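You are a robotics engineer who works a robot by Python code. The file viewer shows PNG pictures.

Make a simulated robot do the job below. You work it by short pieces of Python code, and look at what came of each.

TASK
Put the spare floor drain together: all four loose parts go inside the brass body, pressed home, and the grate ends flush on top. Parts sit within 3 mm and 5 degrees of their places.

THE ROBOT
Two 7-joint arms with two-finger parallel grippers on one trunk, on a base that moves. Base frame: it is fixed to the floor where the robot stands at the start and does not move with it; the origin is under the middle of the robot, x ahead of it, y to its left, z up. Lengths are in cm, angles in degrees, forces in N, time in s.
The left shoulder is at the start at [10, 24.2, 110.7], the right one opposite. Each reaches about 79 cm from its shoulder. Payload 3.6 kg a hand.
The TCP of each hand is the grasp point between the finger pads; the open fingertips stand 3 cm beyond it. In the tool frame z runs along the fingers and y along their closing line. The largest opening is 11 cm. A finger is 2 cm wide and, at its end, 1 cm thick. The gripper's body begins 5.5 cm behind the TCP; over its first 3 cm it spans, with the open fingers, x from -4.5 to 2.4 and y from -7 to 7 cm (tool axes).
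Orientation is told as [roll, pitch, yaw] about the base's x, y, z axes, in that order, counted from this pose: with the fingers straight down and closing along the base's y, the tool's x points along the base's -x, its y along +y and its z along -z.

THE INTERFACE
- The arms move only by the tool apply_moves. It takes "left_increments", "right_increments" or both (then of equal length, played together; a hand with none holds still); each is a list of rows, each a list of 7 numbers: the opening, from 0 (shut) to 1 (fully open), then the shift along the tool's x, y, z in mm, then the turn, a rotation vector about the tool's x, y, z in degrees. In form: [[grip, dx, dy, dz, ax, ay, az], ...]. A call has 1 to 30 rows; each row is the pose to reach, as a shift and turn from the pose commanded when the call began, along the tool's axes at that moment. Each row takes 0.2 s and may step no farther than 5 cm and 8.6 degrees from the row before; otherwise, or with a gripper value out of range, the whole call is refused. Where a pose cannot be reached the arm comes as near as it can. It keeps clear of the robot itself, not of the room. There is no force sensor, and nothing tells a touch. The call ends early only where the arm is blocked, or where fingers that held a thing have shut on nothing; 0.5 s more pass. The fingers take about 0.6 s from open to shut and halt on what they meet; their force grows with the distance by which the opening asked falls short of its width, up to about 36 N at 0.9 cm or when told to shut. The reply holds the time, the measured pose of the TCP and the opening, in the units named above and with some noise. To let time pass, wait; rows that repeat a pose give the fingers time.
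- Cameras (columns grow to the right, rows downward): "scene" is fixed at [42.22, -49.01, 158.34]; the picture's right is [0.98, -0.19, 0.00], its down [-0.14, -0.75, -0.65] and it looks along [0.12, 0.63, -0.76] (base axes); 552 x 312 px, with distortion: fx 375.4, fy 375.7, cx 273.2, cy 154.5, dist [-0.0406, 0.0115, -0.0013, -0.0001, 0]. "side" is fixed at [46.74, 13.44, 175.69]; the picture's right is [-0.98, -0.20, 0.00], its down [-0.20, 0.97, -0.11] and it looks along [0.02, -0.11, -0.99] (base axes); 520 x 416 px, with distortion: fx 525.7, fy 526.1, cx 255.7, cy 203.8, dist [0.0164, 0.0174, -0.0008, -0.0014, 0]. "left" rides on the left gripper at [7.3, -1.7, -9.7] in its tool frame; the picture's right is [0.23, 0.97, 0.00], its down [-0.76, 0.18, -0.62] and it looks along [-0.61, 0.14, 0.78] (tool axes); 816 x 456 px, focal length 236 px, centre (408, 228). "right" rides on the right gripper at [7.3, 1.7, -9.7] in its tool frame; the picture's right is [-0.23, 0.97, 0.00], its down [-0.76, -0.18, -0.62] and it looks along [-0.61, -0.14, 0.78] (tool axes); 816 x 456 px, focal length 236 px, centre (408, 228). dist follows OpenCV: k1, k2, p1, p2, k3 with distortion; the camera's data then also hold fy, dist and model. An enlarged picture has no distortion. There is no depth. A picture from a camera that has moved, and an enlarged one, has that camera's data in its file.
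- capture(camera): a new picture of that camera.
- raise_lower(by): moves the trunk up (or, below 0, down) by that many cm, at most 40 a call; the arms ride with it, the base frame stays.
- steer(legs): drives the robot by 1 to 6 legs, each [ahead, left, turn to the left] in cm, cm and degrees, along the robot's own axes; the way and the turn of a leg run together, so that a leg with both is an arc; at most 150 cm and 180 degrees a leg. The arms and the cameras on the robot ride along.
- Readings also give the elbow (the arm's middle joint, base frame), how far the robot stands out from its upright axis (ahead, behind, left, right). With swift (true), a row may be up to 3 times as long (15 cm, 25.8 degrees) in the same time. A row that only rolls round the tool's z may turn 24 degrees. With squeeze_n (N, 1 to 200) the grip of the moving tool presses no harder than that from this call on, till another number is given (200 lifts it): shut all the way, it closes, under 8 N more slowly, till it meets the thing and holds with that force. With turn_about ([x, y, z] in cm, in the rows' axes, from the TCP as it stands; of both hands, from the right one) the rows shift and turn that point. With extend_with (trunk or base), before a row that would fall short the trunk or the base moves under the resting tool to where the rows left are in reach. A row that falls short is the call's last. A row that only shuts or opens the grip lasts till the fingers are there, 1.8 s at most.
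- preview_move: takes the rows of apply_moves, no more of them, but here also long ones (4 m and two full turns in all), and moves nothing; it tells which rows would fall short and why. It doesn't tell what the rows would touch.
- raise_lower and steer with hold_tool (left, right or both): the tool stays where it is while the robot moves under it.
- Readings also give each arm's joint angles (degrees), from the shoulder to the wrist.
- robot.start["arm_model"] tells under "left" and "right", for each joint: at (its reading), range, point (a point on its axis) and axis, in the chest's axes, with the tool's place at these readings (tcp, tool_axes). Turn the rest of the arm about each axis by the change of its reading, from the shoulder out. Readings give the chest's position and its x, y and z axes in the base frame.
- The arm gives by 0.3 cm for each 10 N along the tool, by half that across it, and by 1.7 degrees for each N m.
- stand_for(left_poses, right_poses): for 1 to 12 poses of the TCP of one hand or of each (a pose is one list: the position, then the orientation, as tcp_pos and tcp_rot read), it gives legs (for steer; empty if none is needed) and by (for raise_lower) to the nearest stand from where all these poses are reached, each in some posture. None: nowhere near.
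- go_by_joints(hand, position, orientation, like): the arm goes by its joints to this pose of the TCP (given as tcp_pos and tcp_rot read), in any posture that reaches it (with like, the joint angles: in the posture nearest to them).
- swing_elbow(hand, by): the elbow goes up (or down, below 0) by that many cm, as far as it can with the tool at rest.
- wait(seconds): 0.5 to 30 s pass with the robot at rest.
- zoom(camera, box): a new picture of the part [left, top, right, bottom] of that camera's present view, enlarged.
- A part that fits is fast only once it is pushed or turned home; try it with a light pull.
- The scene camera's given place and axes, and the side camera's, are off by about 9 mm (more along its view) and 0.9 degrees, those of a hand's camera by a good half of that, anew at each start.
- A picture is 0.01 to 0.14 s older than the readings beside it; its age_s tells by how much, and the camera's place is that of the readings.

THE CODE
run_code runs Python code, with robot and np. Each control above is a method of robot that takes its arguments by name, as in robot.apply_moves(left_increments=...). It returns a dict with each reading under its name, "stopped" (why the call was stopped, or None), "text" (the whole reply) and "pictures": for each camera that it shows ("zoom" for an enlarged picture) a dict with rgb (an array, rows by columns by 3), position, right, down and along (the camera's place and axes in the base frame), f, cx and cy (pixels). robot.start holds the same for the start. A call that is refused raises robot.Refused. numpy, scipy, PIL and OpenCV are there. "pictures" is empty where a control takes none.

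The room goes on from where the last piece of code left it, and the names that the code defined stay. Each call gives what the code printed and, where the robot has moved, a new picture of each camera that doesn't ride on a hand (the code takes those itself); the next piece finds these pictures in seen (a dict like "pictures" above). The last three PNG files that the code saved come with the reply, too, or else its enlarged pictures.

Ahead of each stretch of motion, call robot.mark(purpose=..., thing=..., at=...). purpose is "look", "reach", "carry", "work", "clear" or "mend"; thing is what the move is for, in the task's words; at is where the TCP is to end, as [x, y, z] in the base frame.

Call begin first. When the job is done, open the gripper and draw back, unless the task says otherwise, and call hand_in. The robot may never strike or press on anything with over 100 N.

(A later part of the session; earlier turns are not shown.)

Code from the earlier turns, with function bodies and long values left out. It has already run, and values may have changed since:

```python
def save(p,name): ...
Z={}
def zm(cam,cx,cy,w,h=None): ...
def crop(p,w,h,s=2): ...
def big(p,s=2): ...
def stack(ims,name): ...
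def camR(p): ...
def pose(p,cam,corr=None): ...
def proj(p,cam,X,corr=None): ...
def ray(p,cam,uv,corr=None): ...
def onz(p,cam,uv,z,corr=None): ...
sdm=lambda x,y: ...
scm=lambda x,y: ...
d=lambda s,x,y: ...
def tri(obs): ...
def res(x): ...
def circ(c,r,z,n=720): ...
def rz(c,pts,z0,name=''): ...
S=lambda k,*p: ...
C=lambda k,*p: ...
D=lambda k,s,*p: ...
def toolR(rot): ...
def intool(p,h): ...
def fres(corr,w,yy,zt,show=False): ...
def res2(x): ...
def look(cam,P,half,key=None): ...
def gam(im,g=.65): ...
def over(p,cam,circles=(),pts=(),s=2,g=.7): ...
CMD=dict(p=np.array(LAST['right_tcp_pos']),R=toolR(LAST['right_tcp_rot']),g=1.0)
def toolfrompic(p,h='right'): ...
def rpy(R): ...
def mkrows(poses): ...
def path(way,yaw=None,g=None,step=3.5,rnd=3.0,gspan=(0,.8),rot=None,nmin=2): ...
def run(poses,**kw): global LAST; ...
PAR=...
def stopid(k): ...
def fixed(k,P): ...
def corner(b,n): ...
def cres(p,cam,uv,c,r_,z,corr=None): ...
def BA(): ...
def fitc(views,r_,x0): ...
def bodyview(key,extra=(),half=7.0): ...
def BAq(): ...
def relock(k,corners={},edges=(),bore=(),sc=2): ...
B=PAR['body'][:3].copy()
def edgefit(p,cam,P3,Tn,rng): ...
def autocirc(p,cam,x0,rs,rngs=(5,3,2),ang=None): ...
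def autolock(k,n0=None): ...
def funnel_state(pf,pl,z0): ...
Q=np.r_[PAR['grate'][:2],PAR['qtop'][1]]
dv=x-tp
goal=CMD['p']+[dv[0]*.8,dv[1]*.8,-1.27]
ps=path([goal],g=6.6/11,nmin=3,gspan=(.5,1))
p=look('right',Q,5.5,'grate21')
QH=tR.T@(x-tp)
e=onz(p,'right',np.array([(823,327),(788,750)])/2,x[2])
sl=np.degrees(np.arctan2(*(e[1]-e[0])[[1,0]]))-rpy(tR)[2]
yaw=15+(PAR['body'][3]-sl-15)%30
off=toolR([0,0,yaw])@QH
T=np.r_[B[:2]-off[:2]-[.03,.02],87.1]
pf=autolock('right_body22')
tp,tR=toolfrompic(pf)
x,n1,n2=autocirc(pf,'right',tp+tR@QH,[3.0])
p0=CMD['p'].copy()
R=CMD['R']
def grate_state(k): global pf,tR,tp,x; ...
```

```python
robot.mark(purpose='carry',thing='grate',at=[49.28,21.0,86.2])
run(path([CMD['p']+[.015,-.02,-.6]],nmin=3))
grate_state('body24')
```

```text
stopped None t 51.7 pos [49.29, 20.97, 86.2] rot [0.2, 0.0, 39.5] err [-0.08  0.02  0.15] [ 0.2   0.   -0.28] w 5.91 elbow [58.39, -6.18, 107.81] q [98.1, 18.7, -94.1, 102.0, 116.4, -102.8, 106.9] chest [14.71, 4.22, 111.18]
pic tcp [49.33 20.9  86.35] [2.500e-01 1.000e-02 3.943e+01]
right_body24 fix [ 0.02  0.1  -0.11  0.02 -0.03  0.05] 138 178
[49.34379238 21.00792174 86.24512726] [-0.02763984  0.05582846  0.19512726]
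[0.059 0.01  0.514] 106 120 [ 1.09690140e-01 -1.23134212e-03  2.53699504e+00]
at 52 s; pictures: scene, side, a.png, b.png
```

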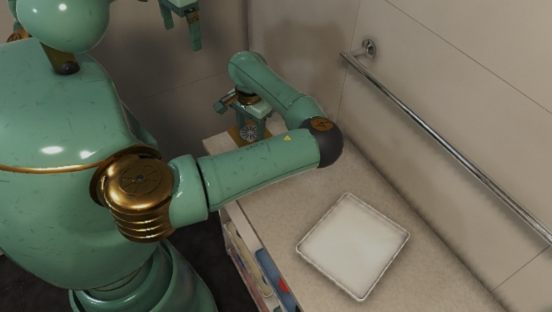

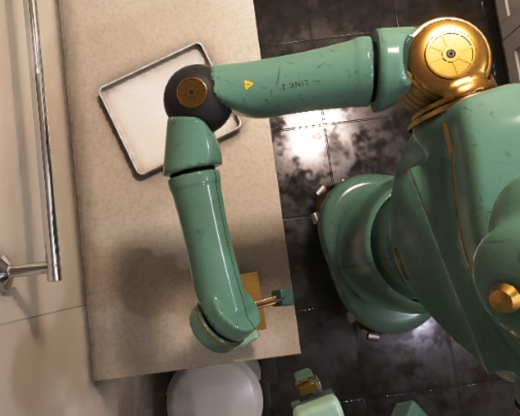

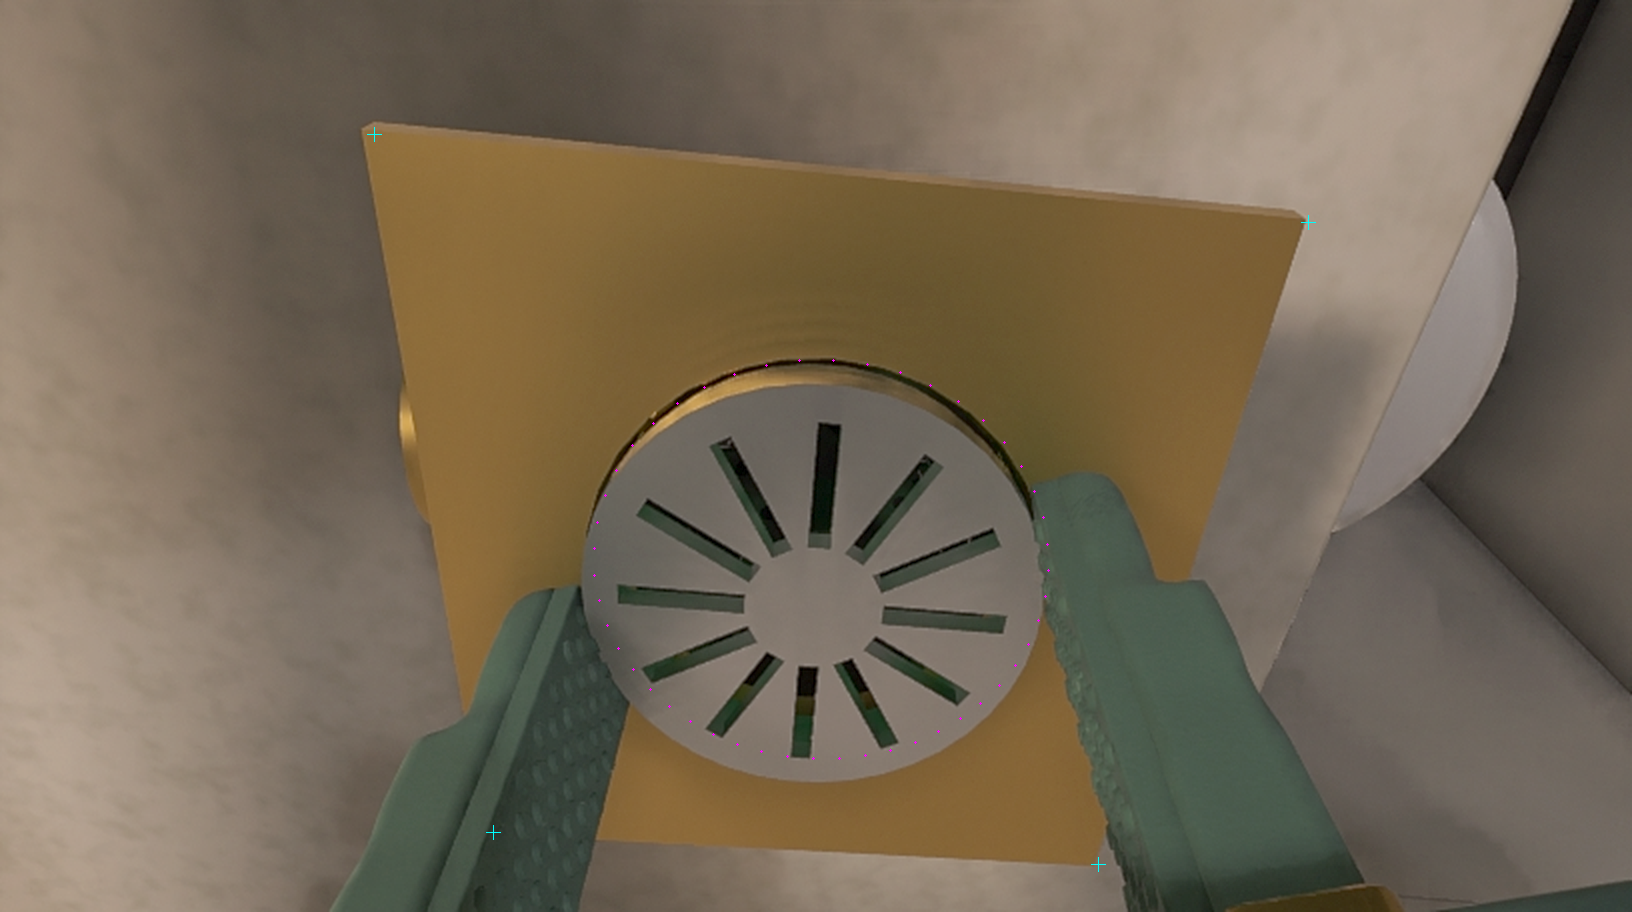

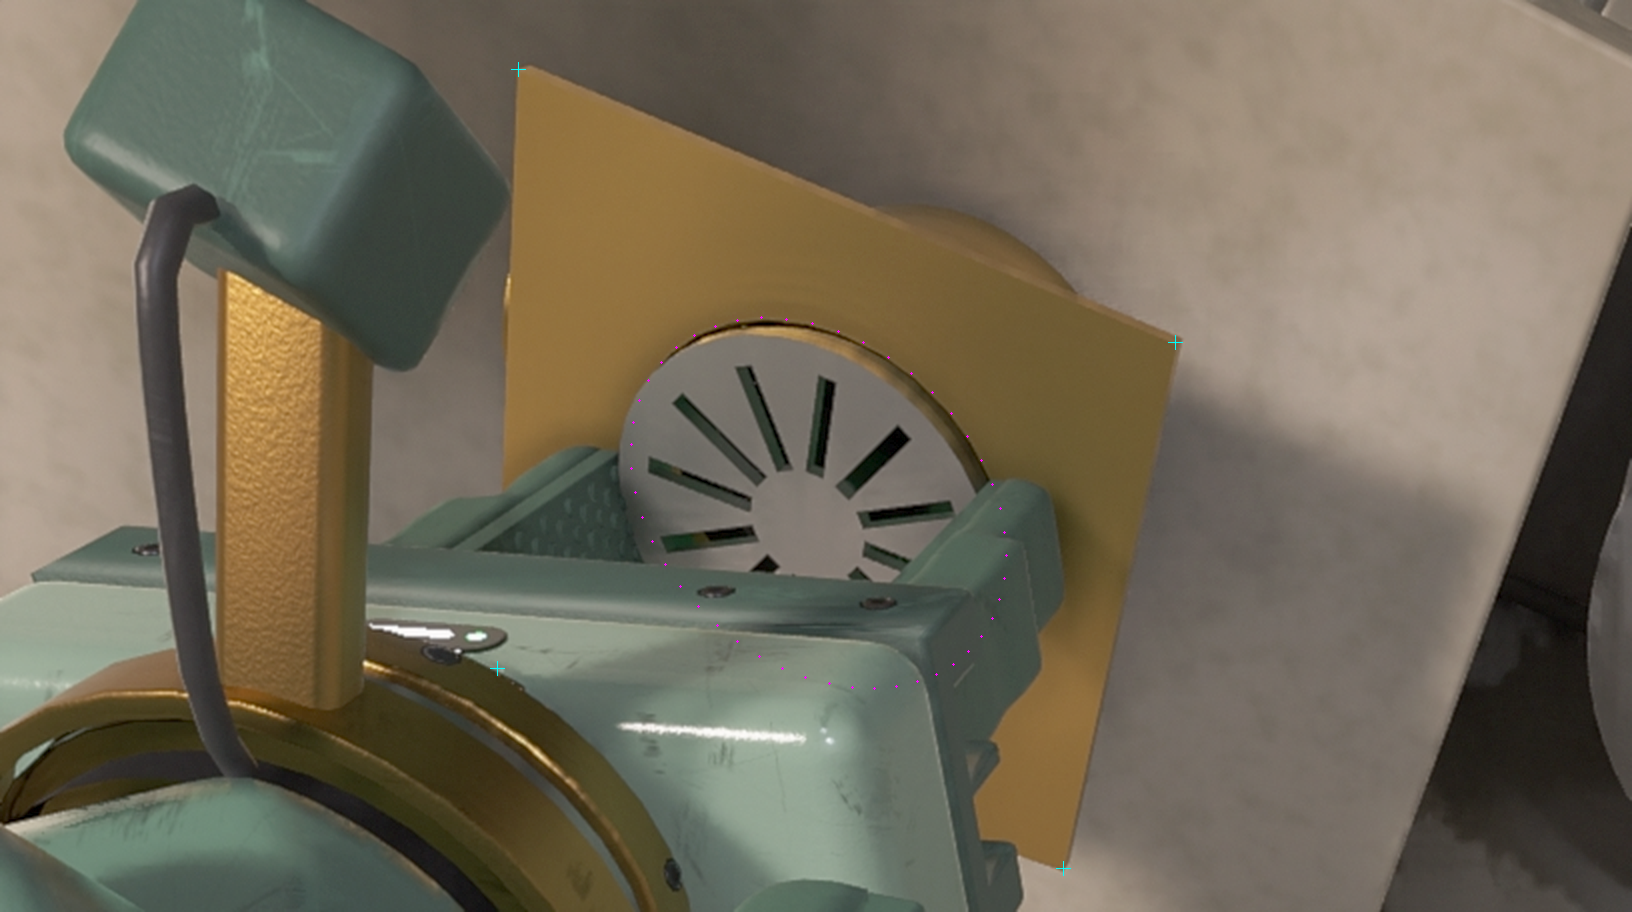

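```python
robot.mark(purpose='clear',thing='grate',at=[49.25,20.95,86.9])
p0=CMD['p'].copy();R=CMD['R']
run([(p0,R,6.6/11),(p0+[-.04,-.02,.4],R,6.6/11),(p0+[-.08,-.04,.8],R,6.6/11)])
bodyview('body25',[(B,3.0,B[2])])
pf=autolock('right_body25');tp,tR=toolfrompic(pf);print(tp,tp-CMD['p'])
ps_=look('scene',B,5,'body25');over(ps_,'scene',[],[B],s=3).save('c.png')
```

```text
stopped None t 52.9 pos [49.24, 20.98, 87.03] rot [0.1, 0.0, 39.5] err [-0.05  0.07  0.18] [ 0.1   0.   -0.28] w 6.6 elbow [58.56, -6.47, 108.31] q [99.1, 18.7, -94.1, 102.4, 117.5, -103.2, 107.4] chest [14.69, 4.21, 111.18]
pic tcp [49.21 20.92 87.1 ] [ 0.11  0.05 39.42]
right_body25 fix [ 0.01  0.04 -0.15  0.03 -0.05  0.08] 167 217
[49.21798096 20.95909052 86.94960696] [-0.07345127  0.04699725  0.09960696]
at 53 s; pictures: scene, side, a.png, b.png, c.png
```

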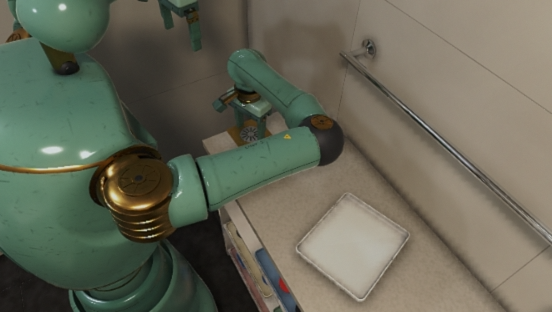

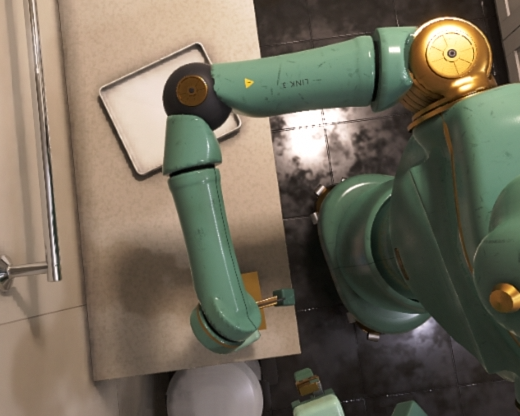

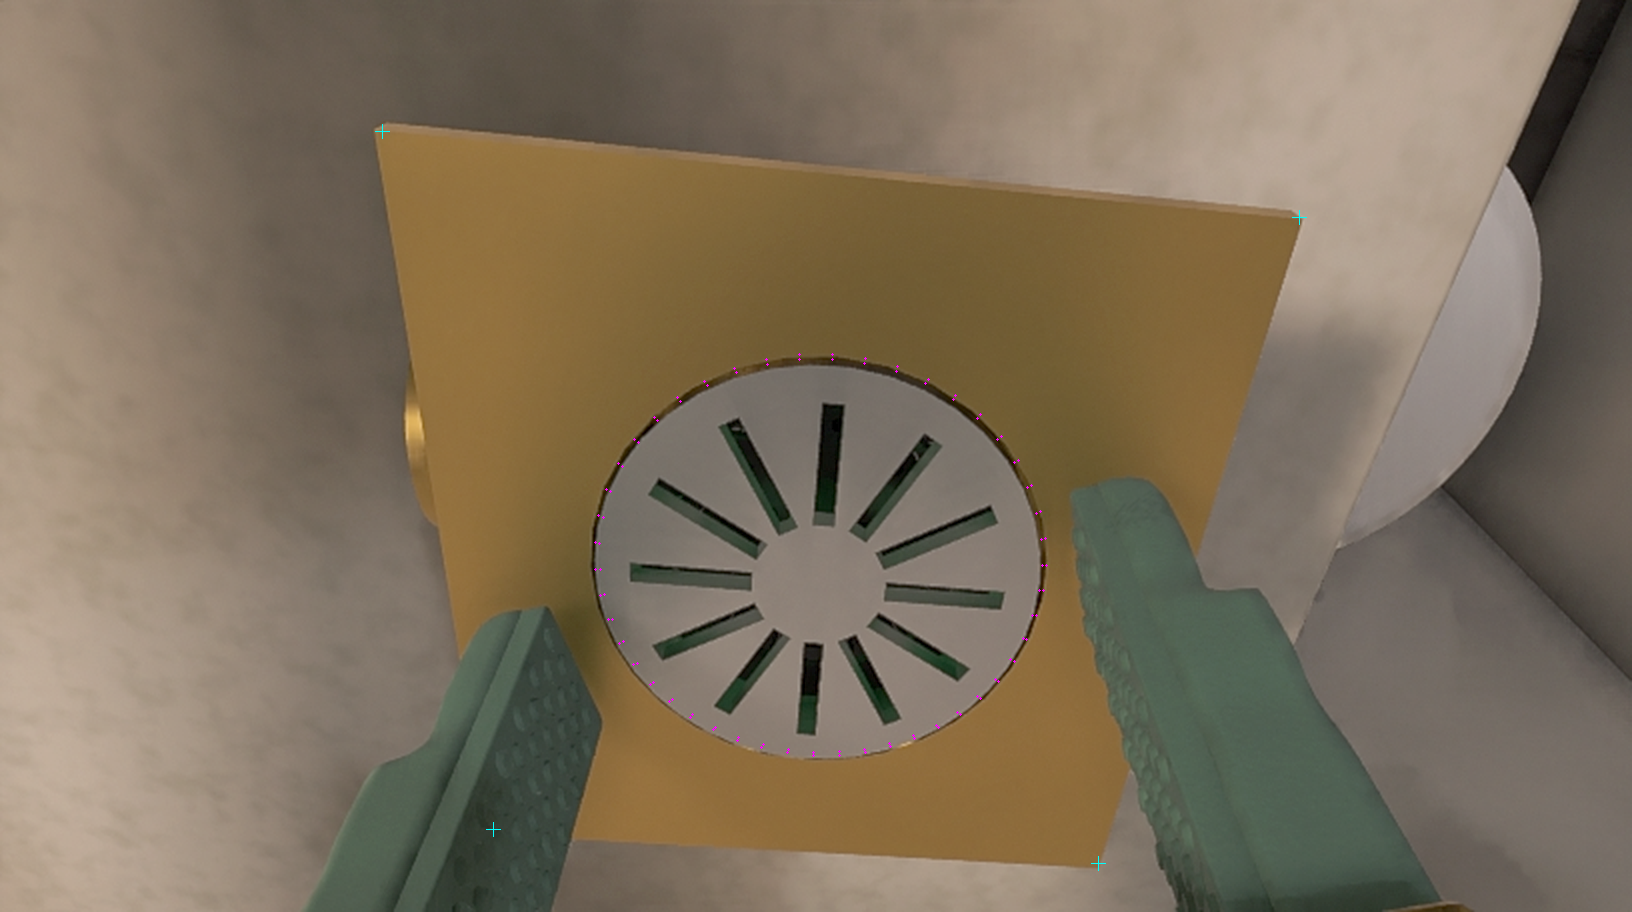

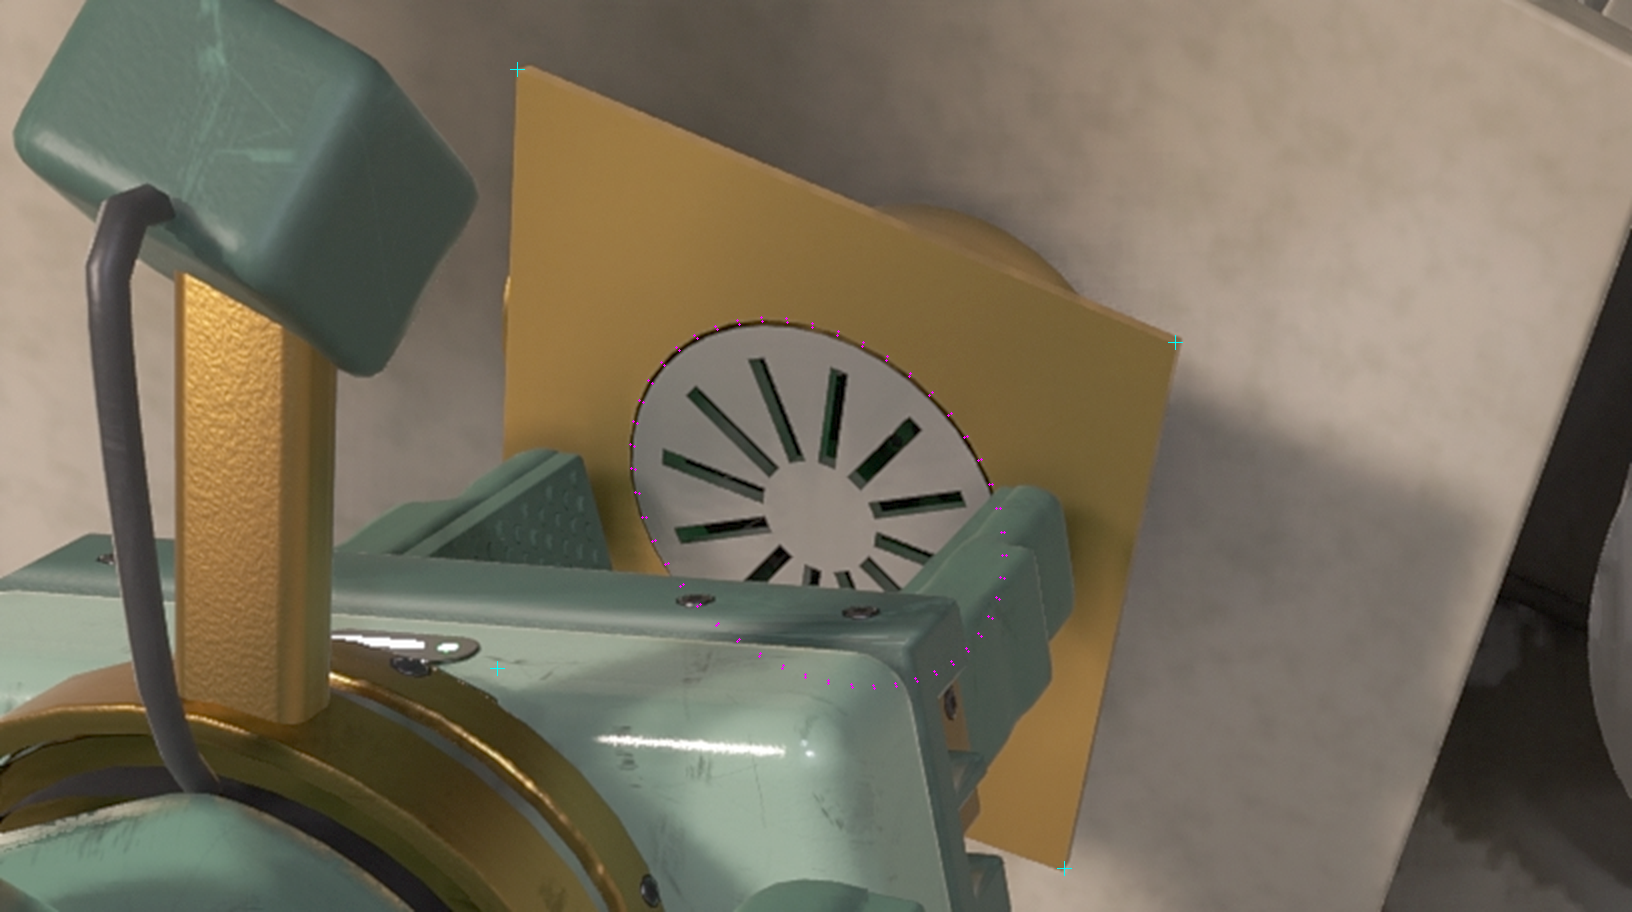

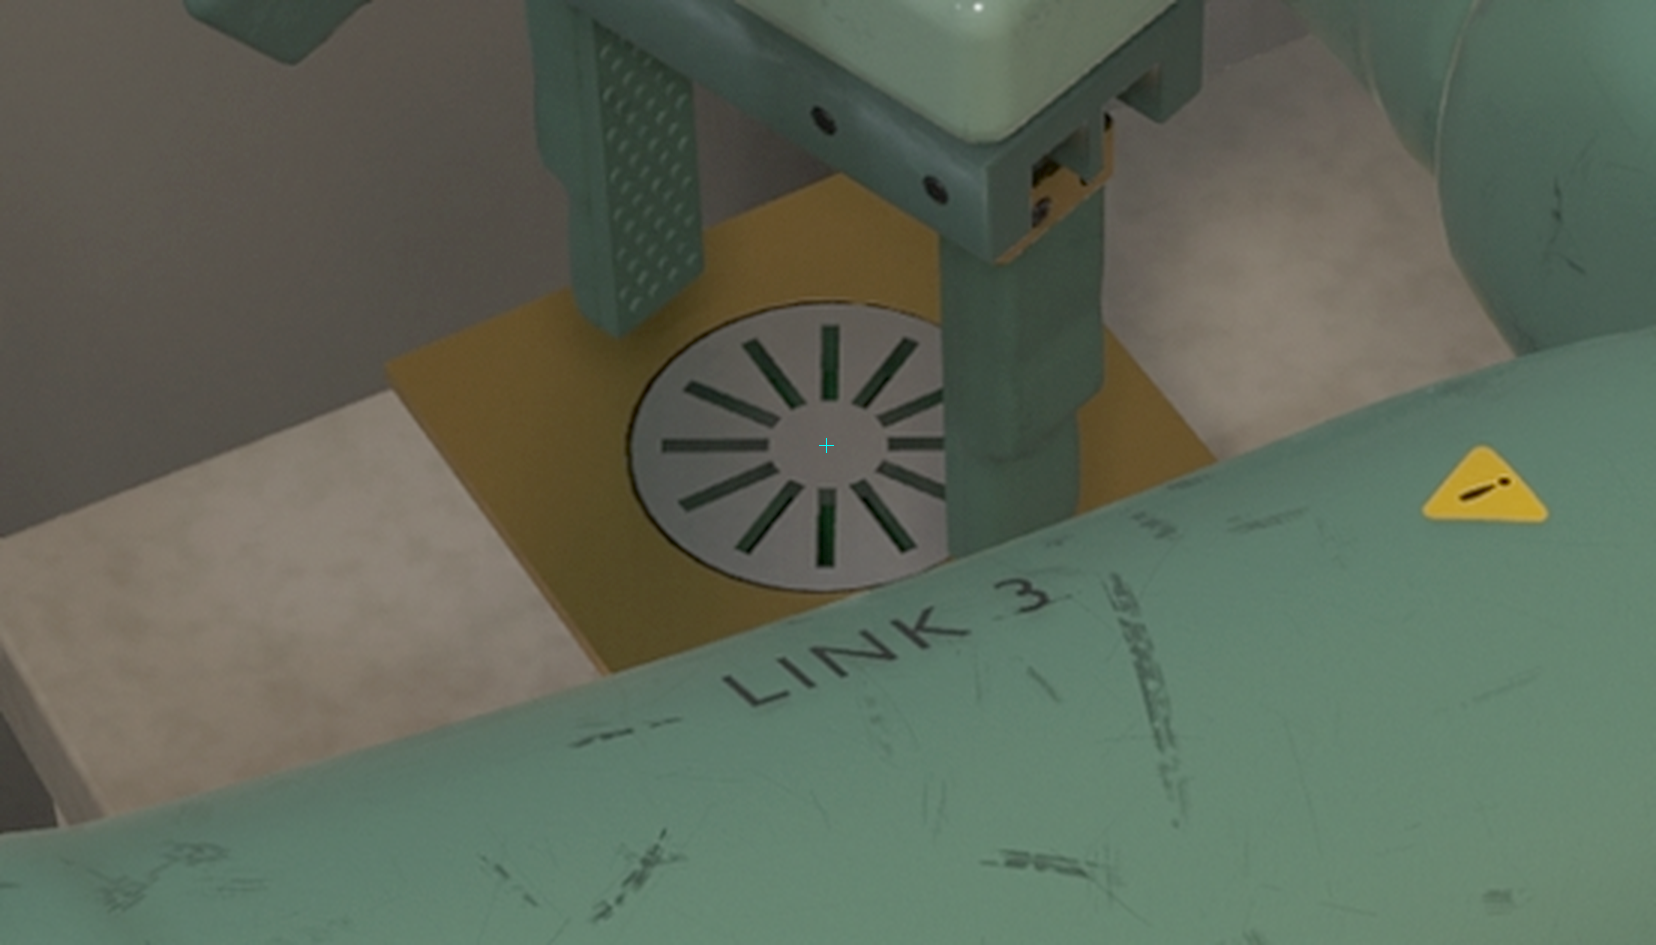

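```python
robot.mark(purpose='work',thing='grate',at=[49.22,20.95,86.2])
p0=CMD['p'].copy();R=CMD['R']
run([(p0+[0,0,dz],R,w_/11) for dz,w_ in [(-.03,4.6),(-.1,3.0),(-.3,3.0),(-.65,3.0),(-1.0,3.0),(-1.3,3.0),(-1.45,3.0)]],squeeze_n=200)
bodyview('body26',[])
pf=autolock('right_body26');tp,tR=toolfrompic(pf);print(tp,tp-CMD['p'])
```

```text
stopped None t 54.7 pos [49.3, 21.03, 86.17] rot [0.1, -0.1, 39.5] err [0.01 0.12 0.77] [ 0.1  -0.1  -0.28] w 2.99 elbow [58.29, -6.35, 107.8] q [98.1, 18.5, -94.4, 101.8, 116.2, -102.6, 106.9] chest [14.59, 3.97, 111.07]
pic tcp [49.18 20.95 86.3 ] [ 0.1  -0.16 39.53]
right_body26 fix [ 0.06  0.03 -0.1   0.02 -0.02  0.02] 177 196
[49.24129887 20.98387119 86.20071388] [-0.05013336  0.07177791  0.80071388]
at 55 s; pictures: scene, side, a.png, b.png
```

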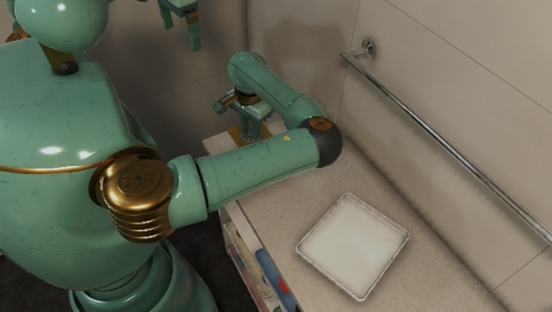

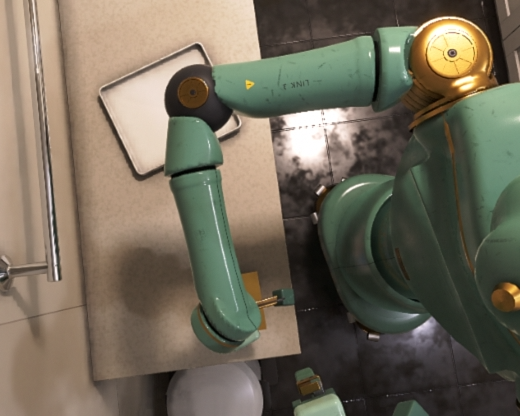

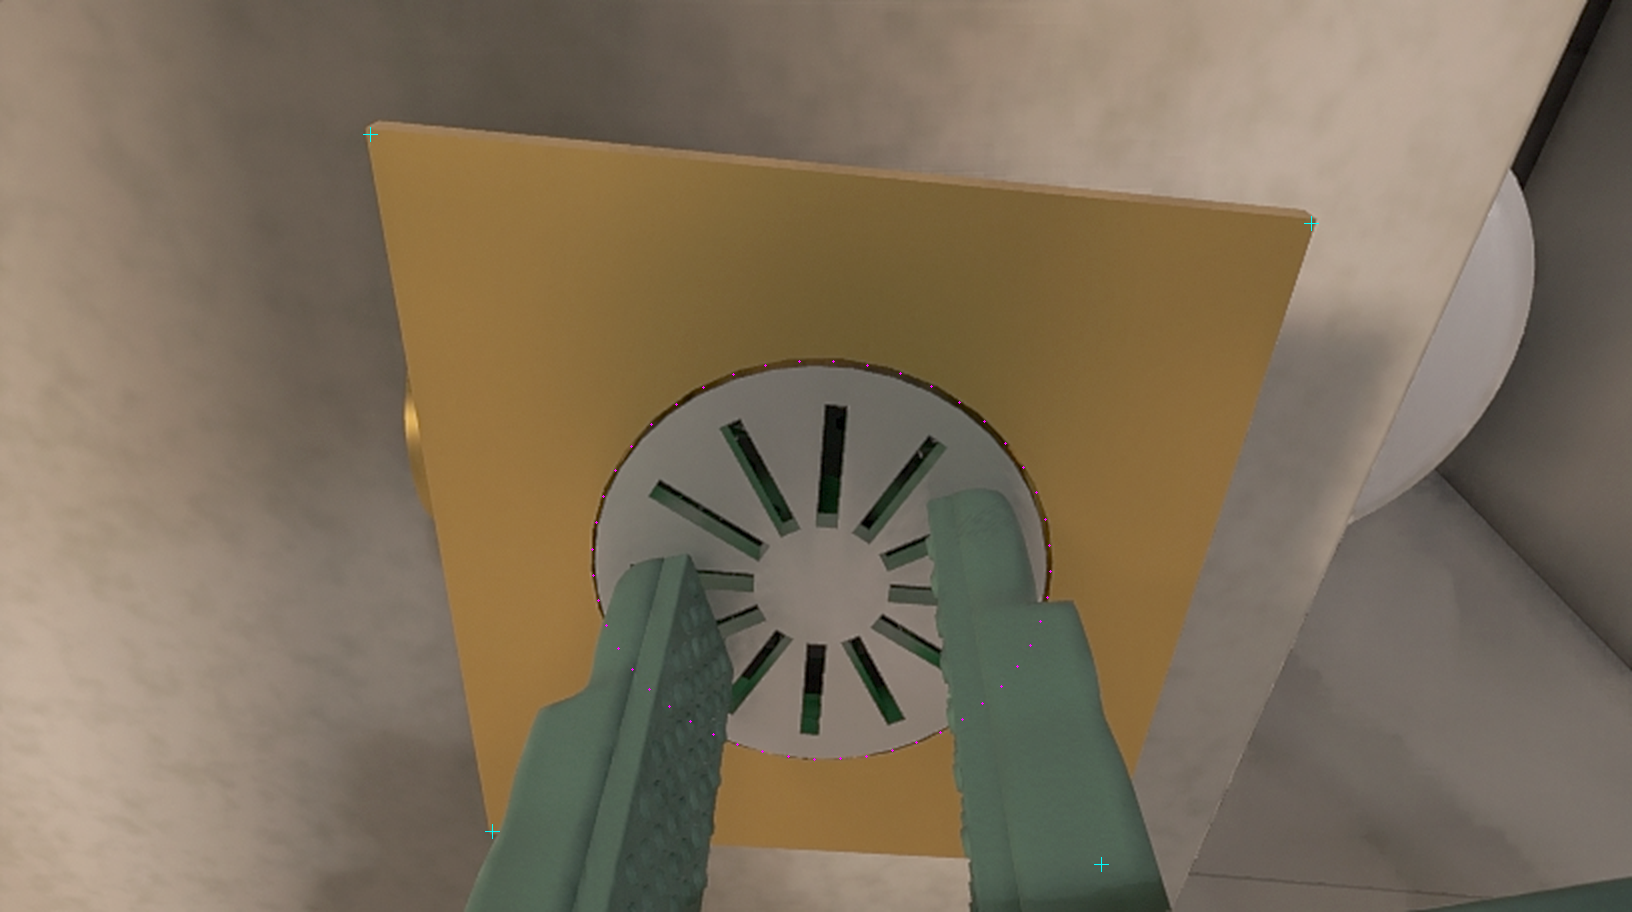

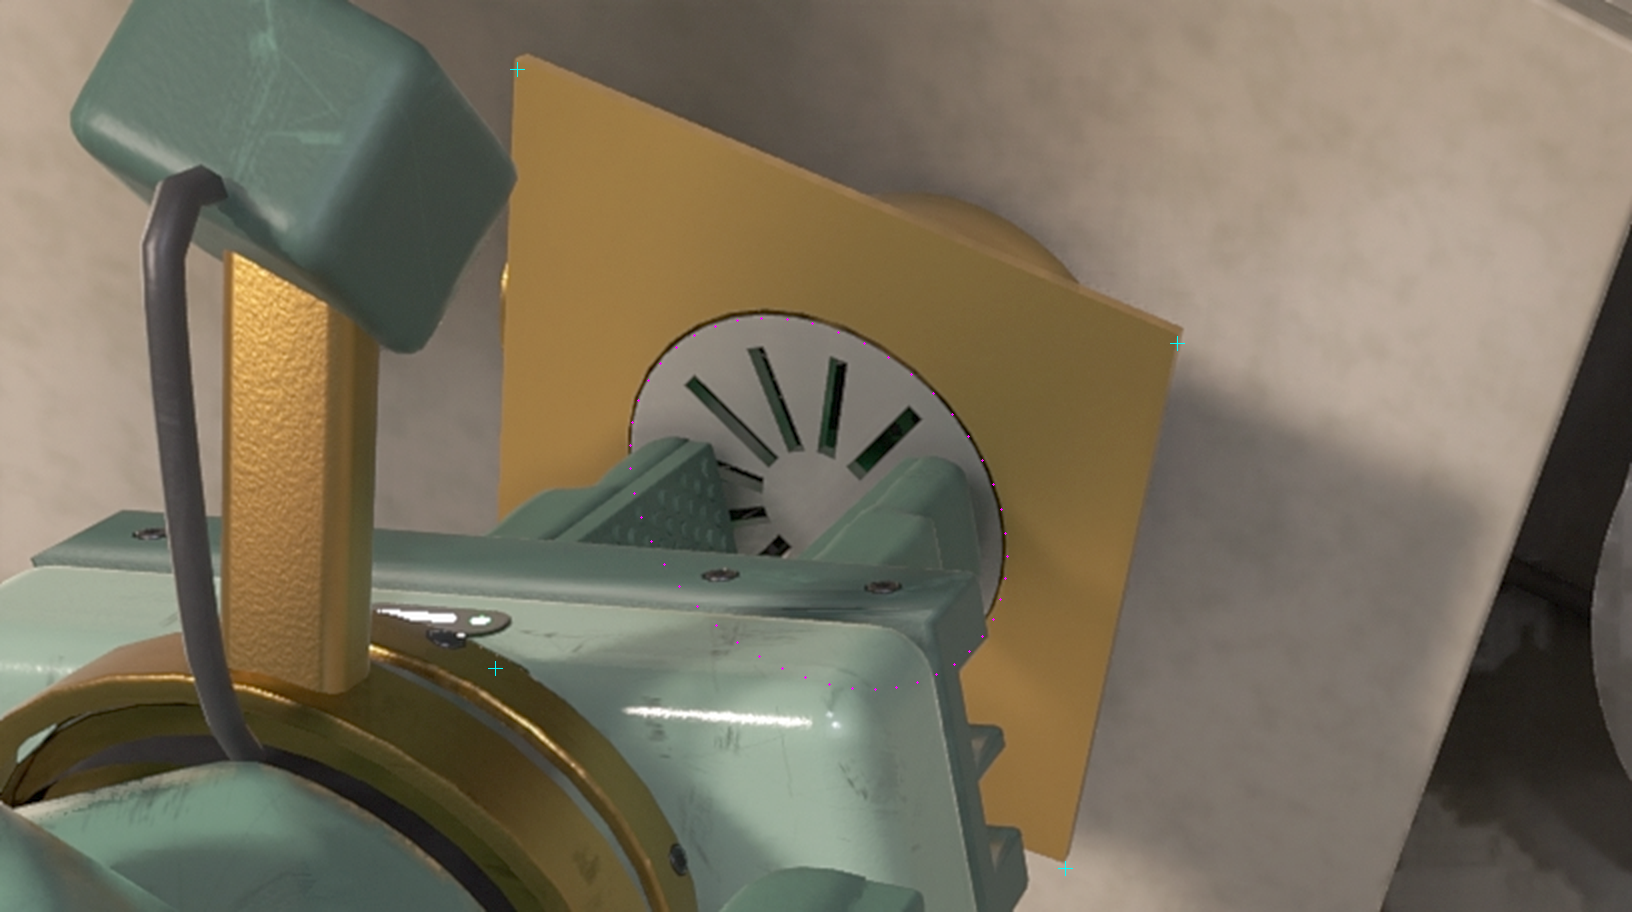

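```python
robot.mark(purpose='clear',thing='grate',at=[49.5,3.0,99.0])
run(path([CMD['p']+[0,0,5.5],[49.5,3.0,99.0]],g=1.0,gspan=(.25,.75),step=4.5,rnd=3))
pl=look('left',B,7.5,'end');pl=autolock('left_end');over(pl,'left',[],[B]).save('a.png')
p1=look('side',B,6,'end');over(p1,'side',[],[B]).save('b.png')
pr=look('right',B,7,'end');pr=autolock('right_end');over(pr,'right',[],[B]).save('c.png')
```

```text
stopped None t 56.9 pos [49.36, 3.06, 99.06] rot [0.0, -0.1, 39.9] err [-0.14  0.06  0.06] [ 0.   -0.1   0.12] w 10.99 elbow [57.81, -24.57, 116.73] q [119.0, 51.7, -90.8, 134.1, 141.6, -111.5, 109.7] chest [14.8, 4.15, 111.08]
left_end fix [ 0.06  0.05  0.17 -0.12  0.06  0.06] 172 230
right_end fix [ 0.06  0.08 -0.11  0.01  0.02  0.02] 122 137
at 57 s; pictures: scene, side, a.png, b.png, c.png
```

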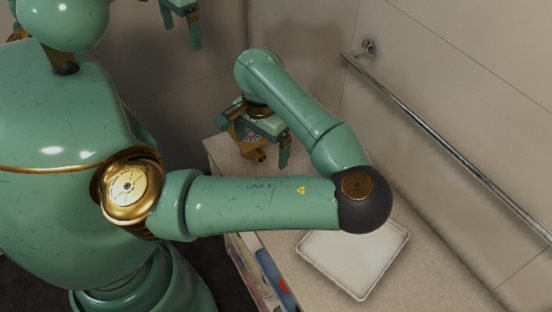

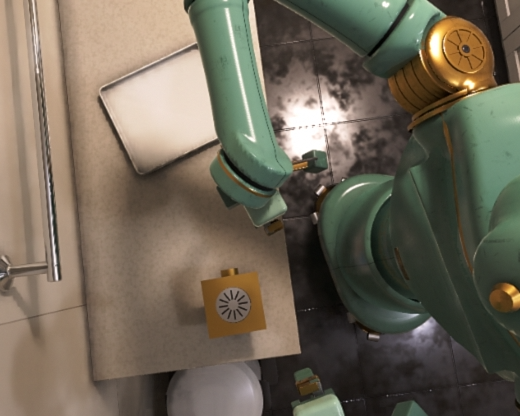

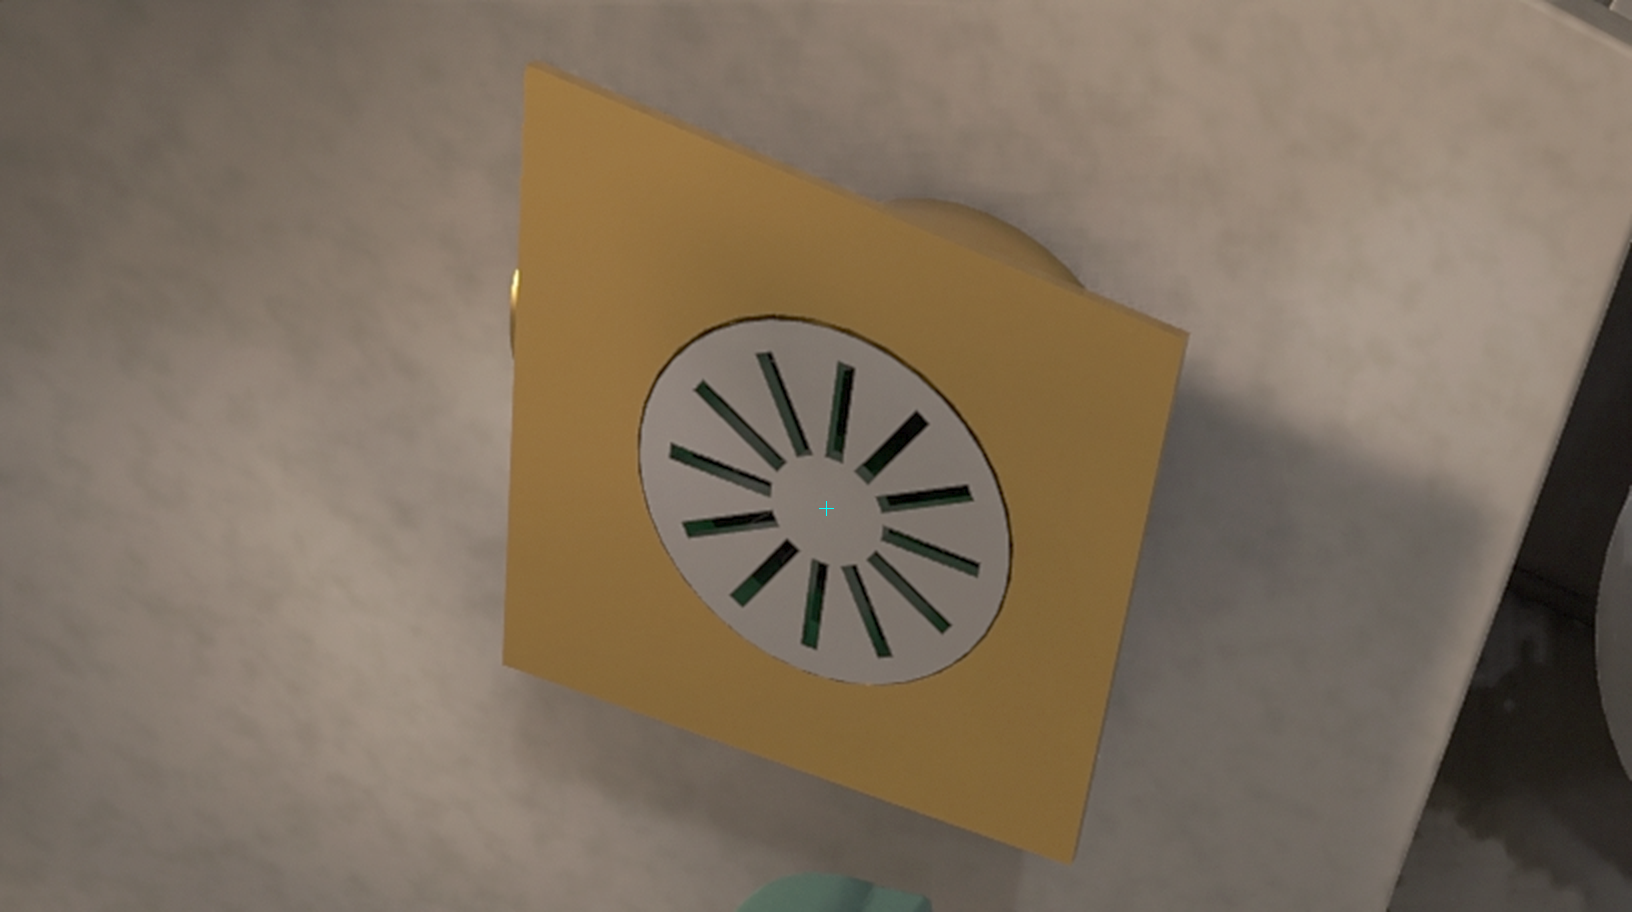

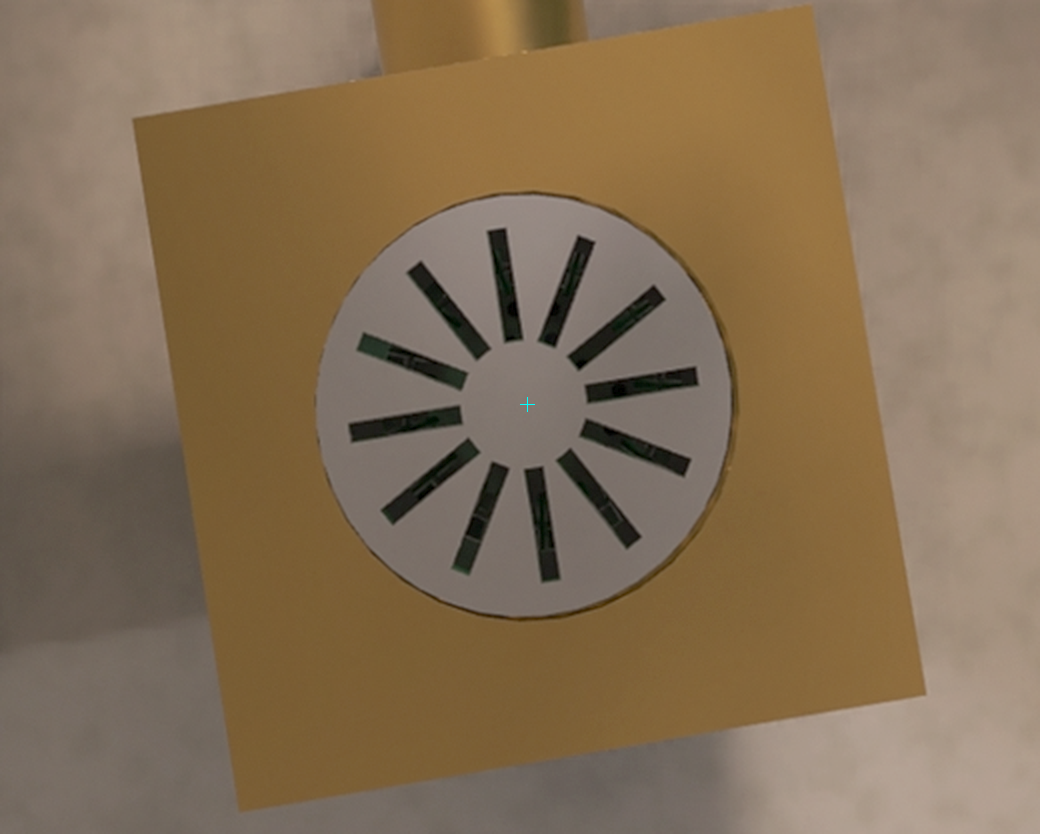

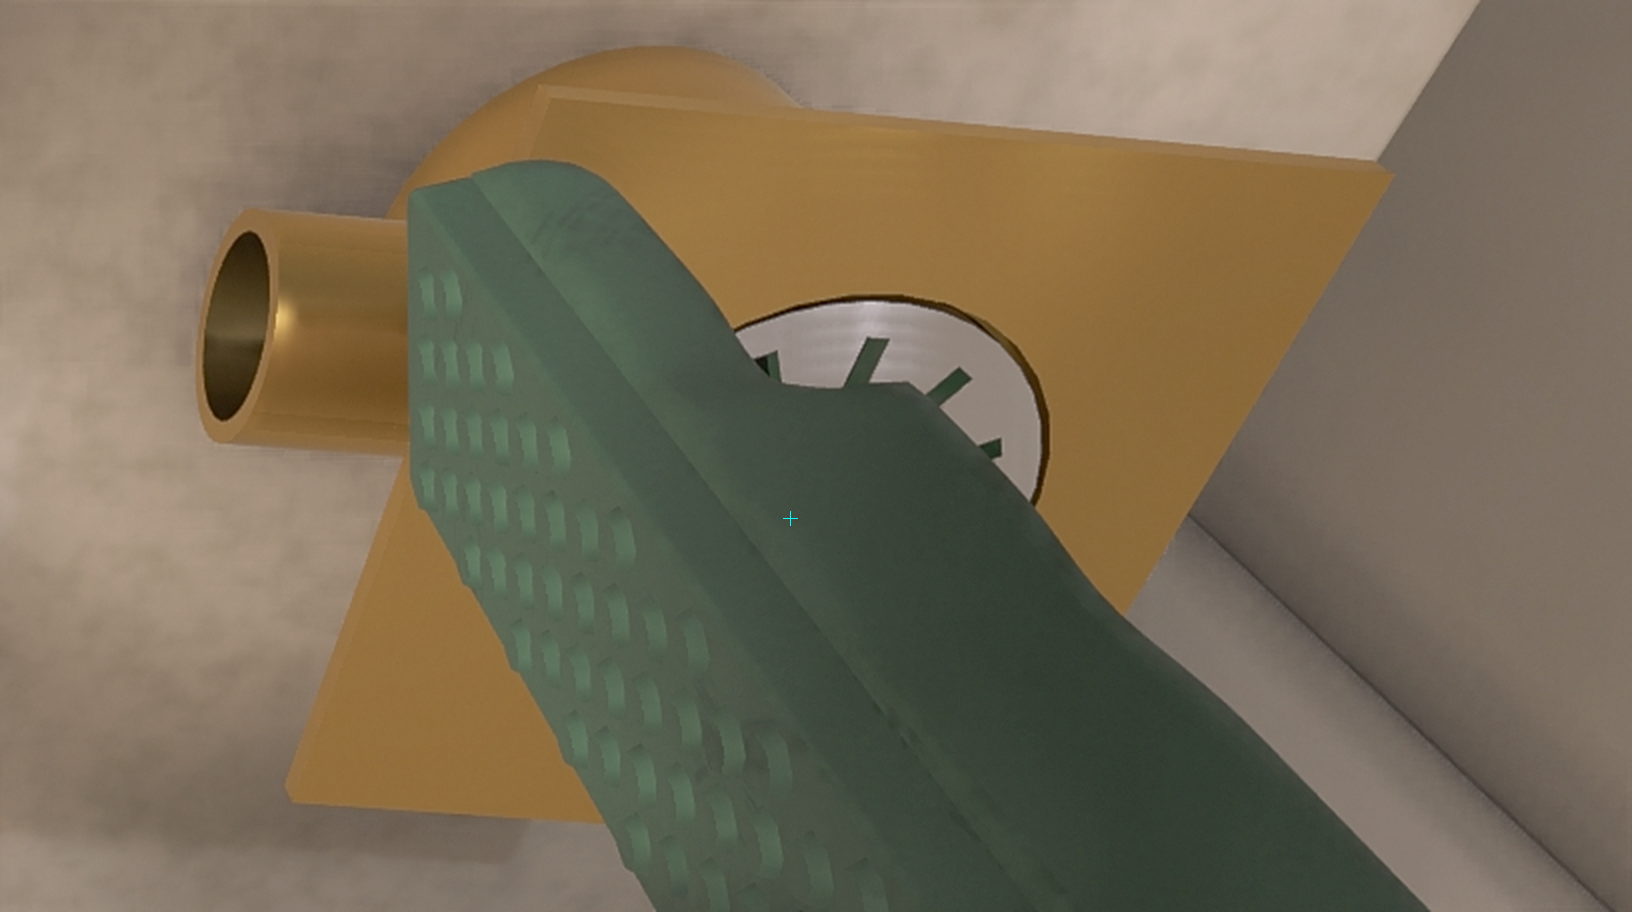

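```python
print((tri([(pl,'left',(826/2,510/2)),(p1,'side',(523.5/2,404.5/2)),(Z['scene_body25'],'scene',(828/3,444.5/3))])-B).round(3))
```

```text
[ 0.043  0.008 -0.008]
at 57 s; pictures: none, as the robot has not moved
```

Request:
hand_in()

```text
Handed in.
```

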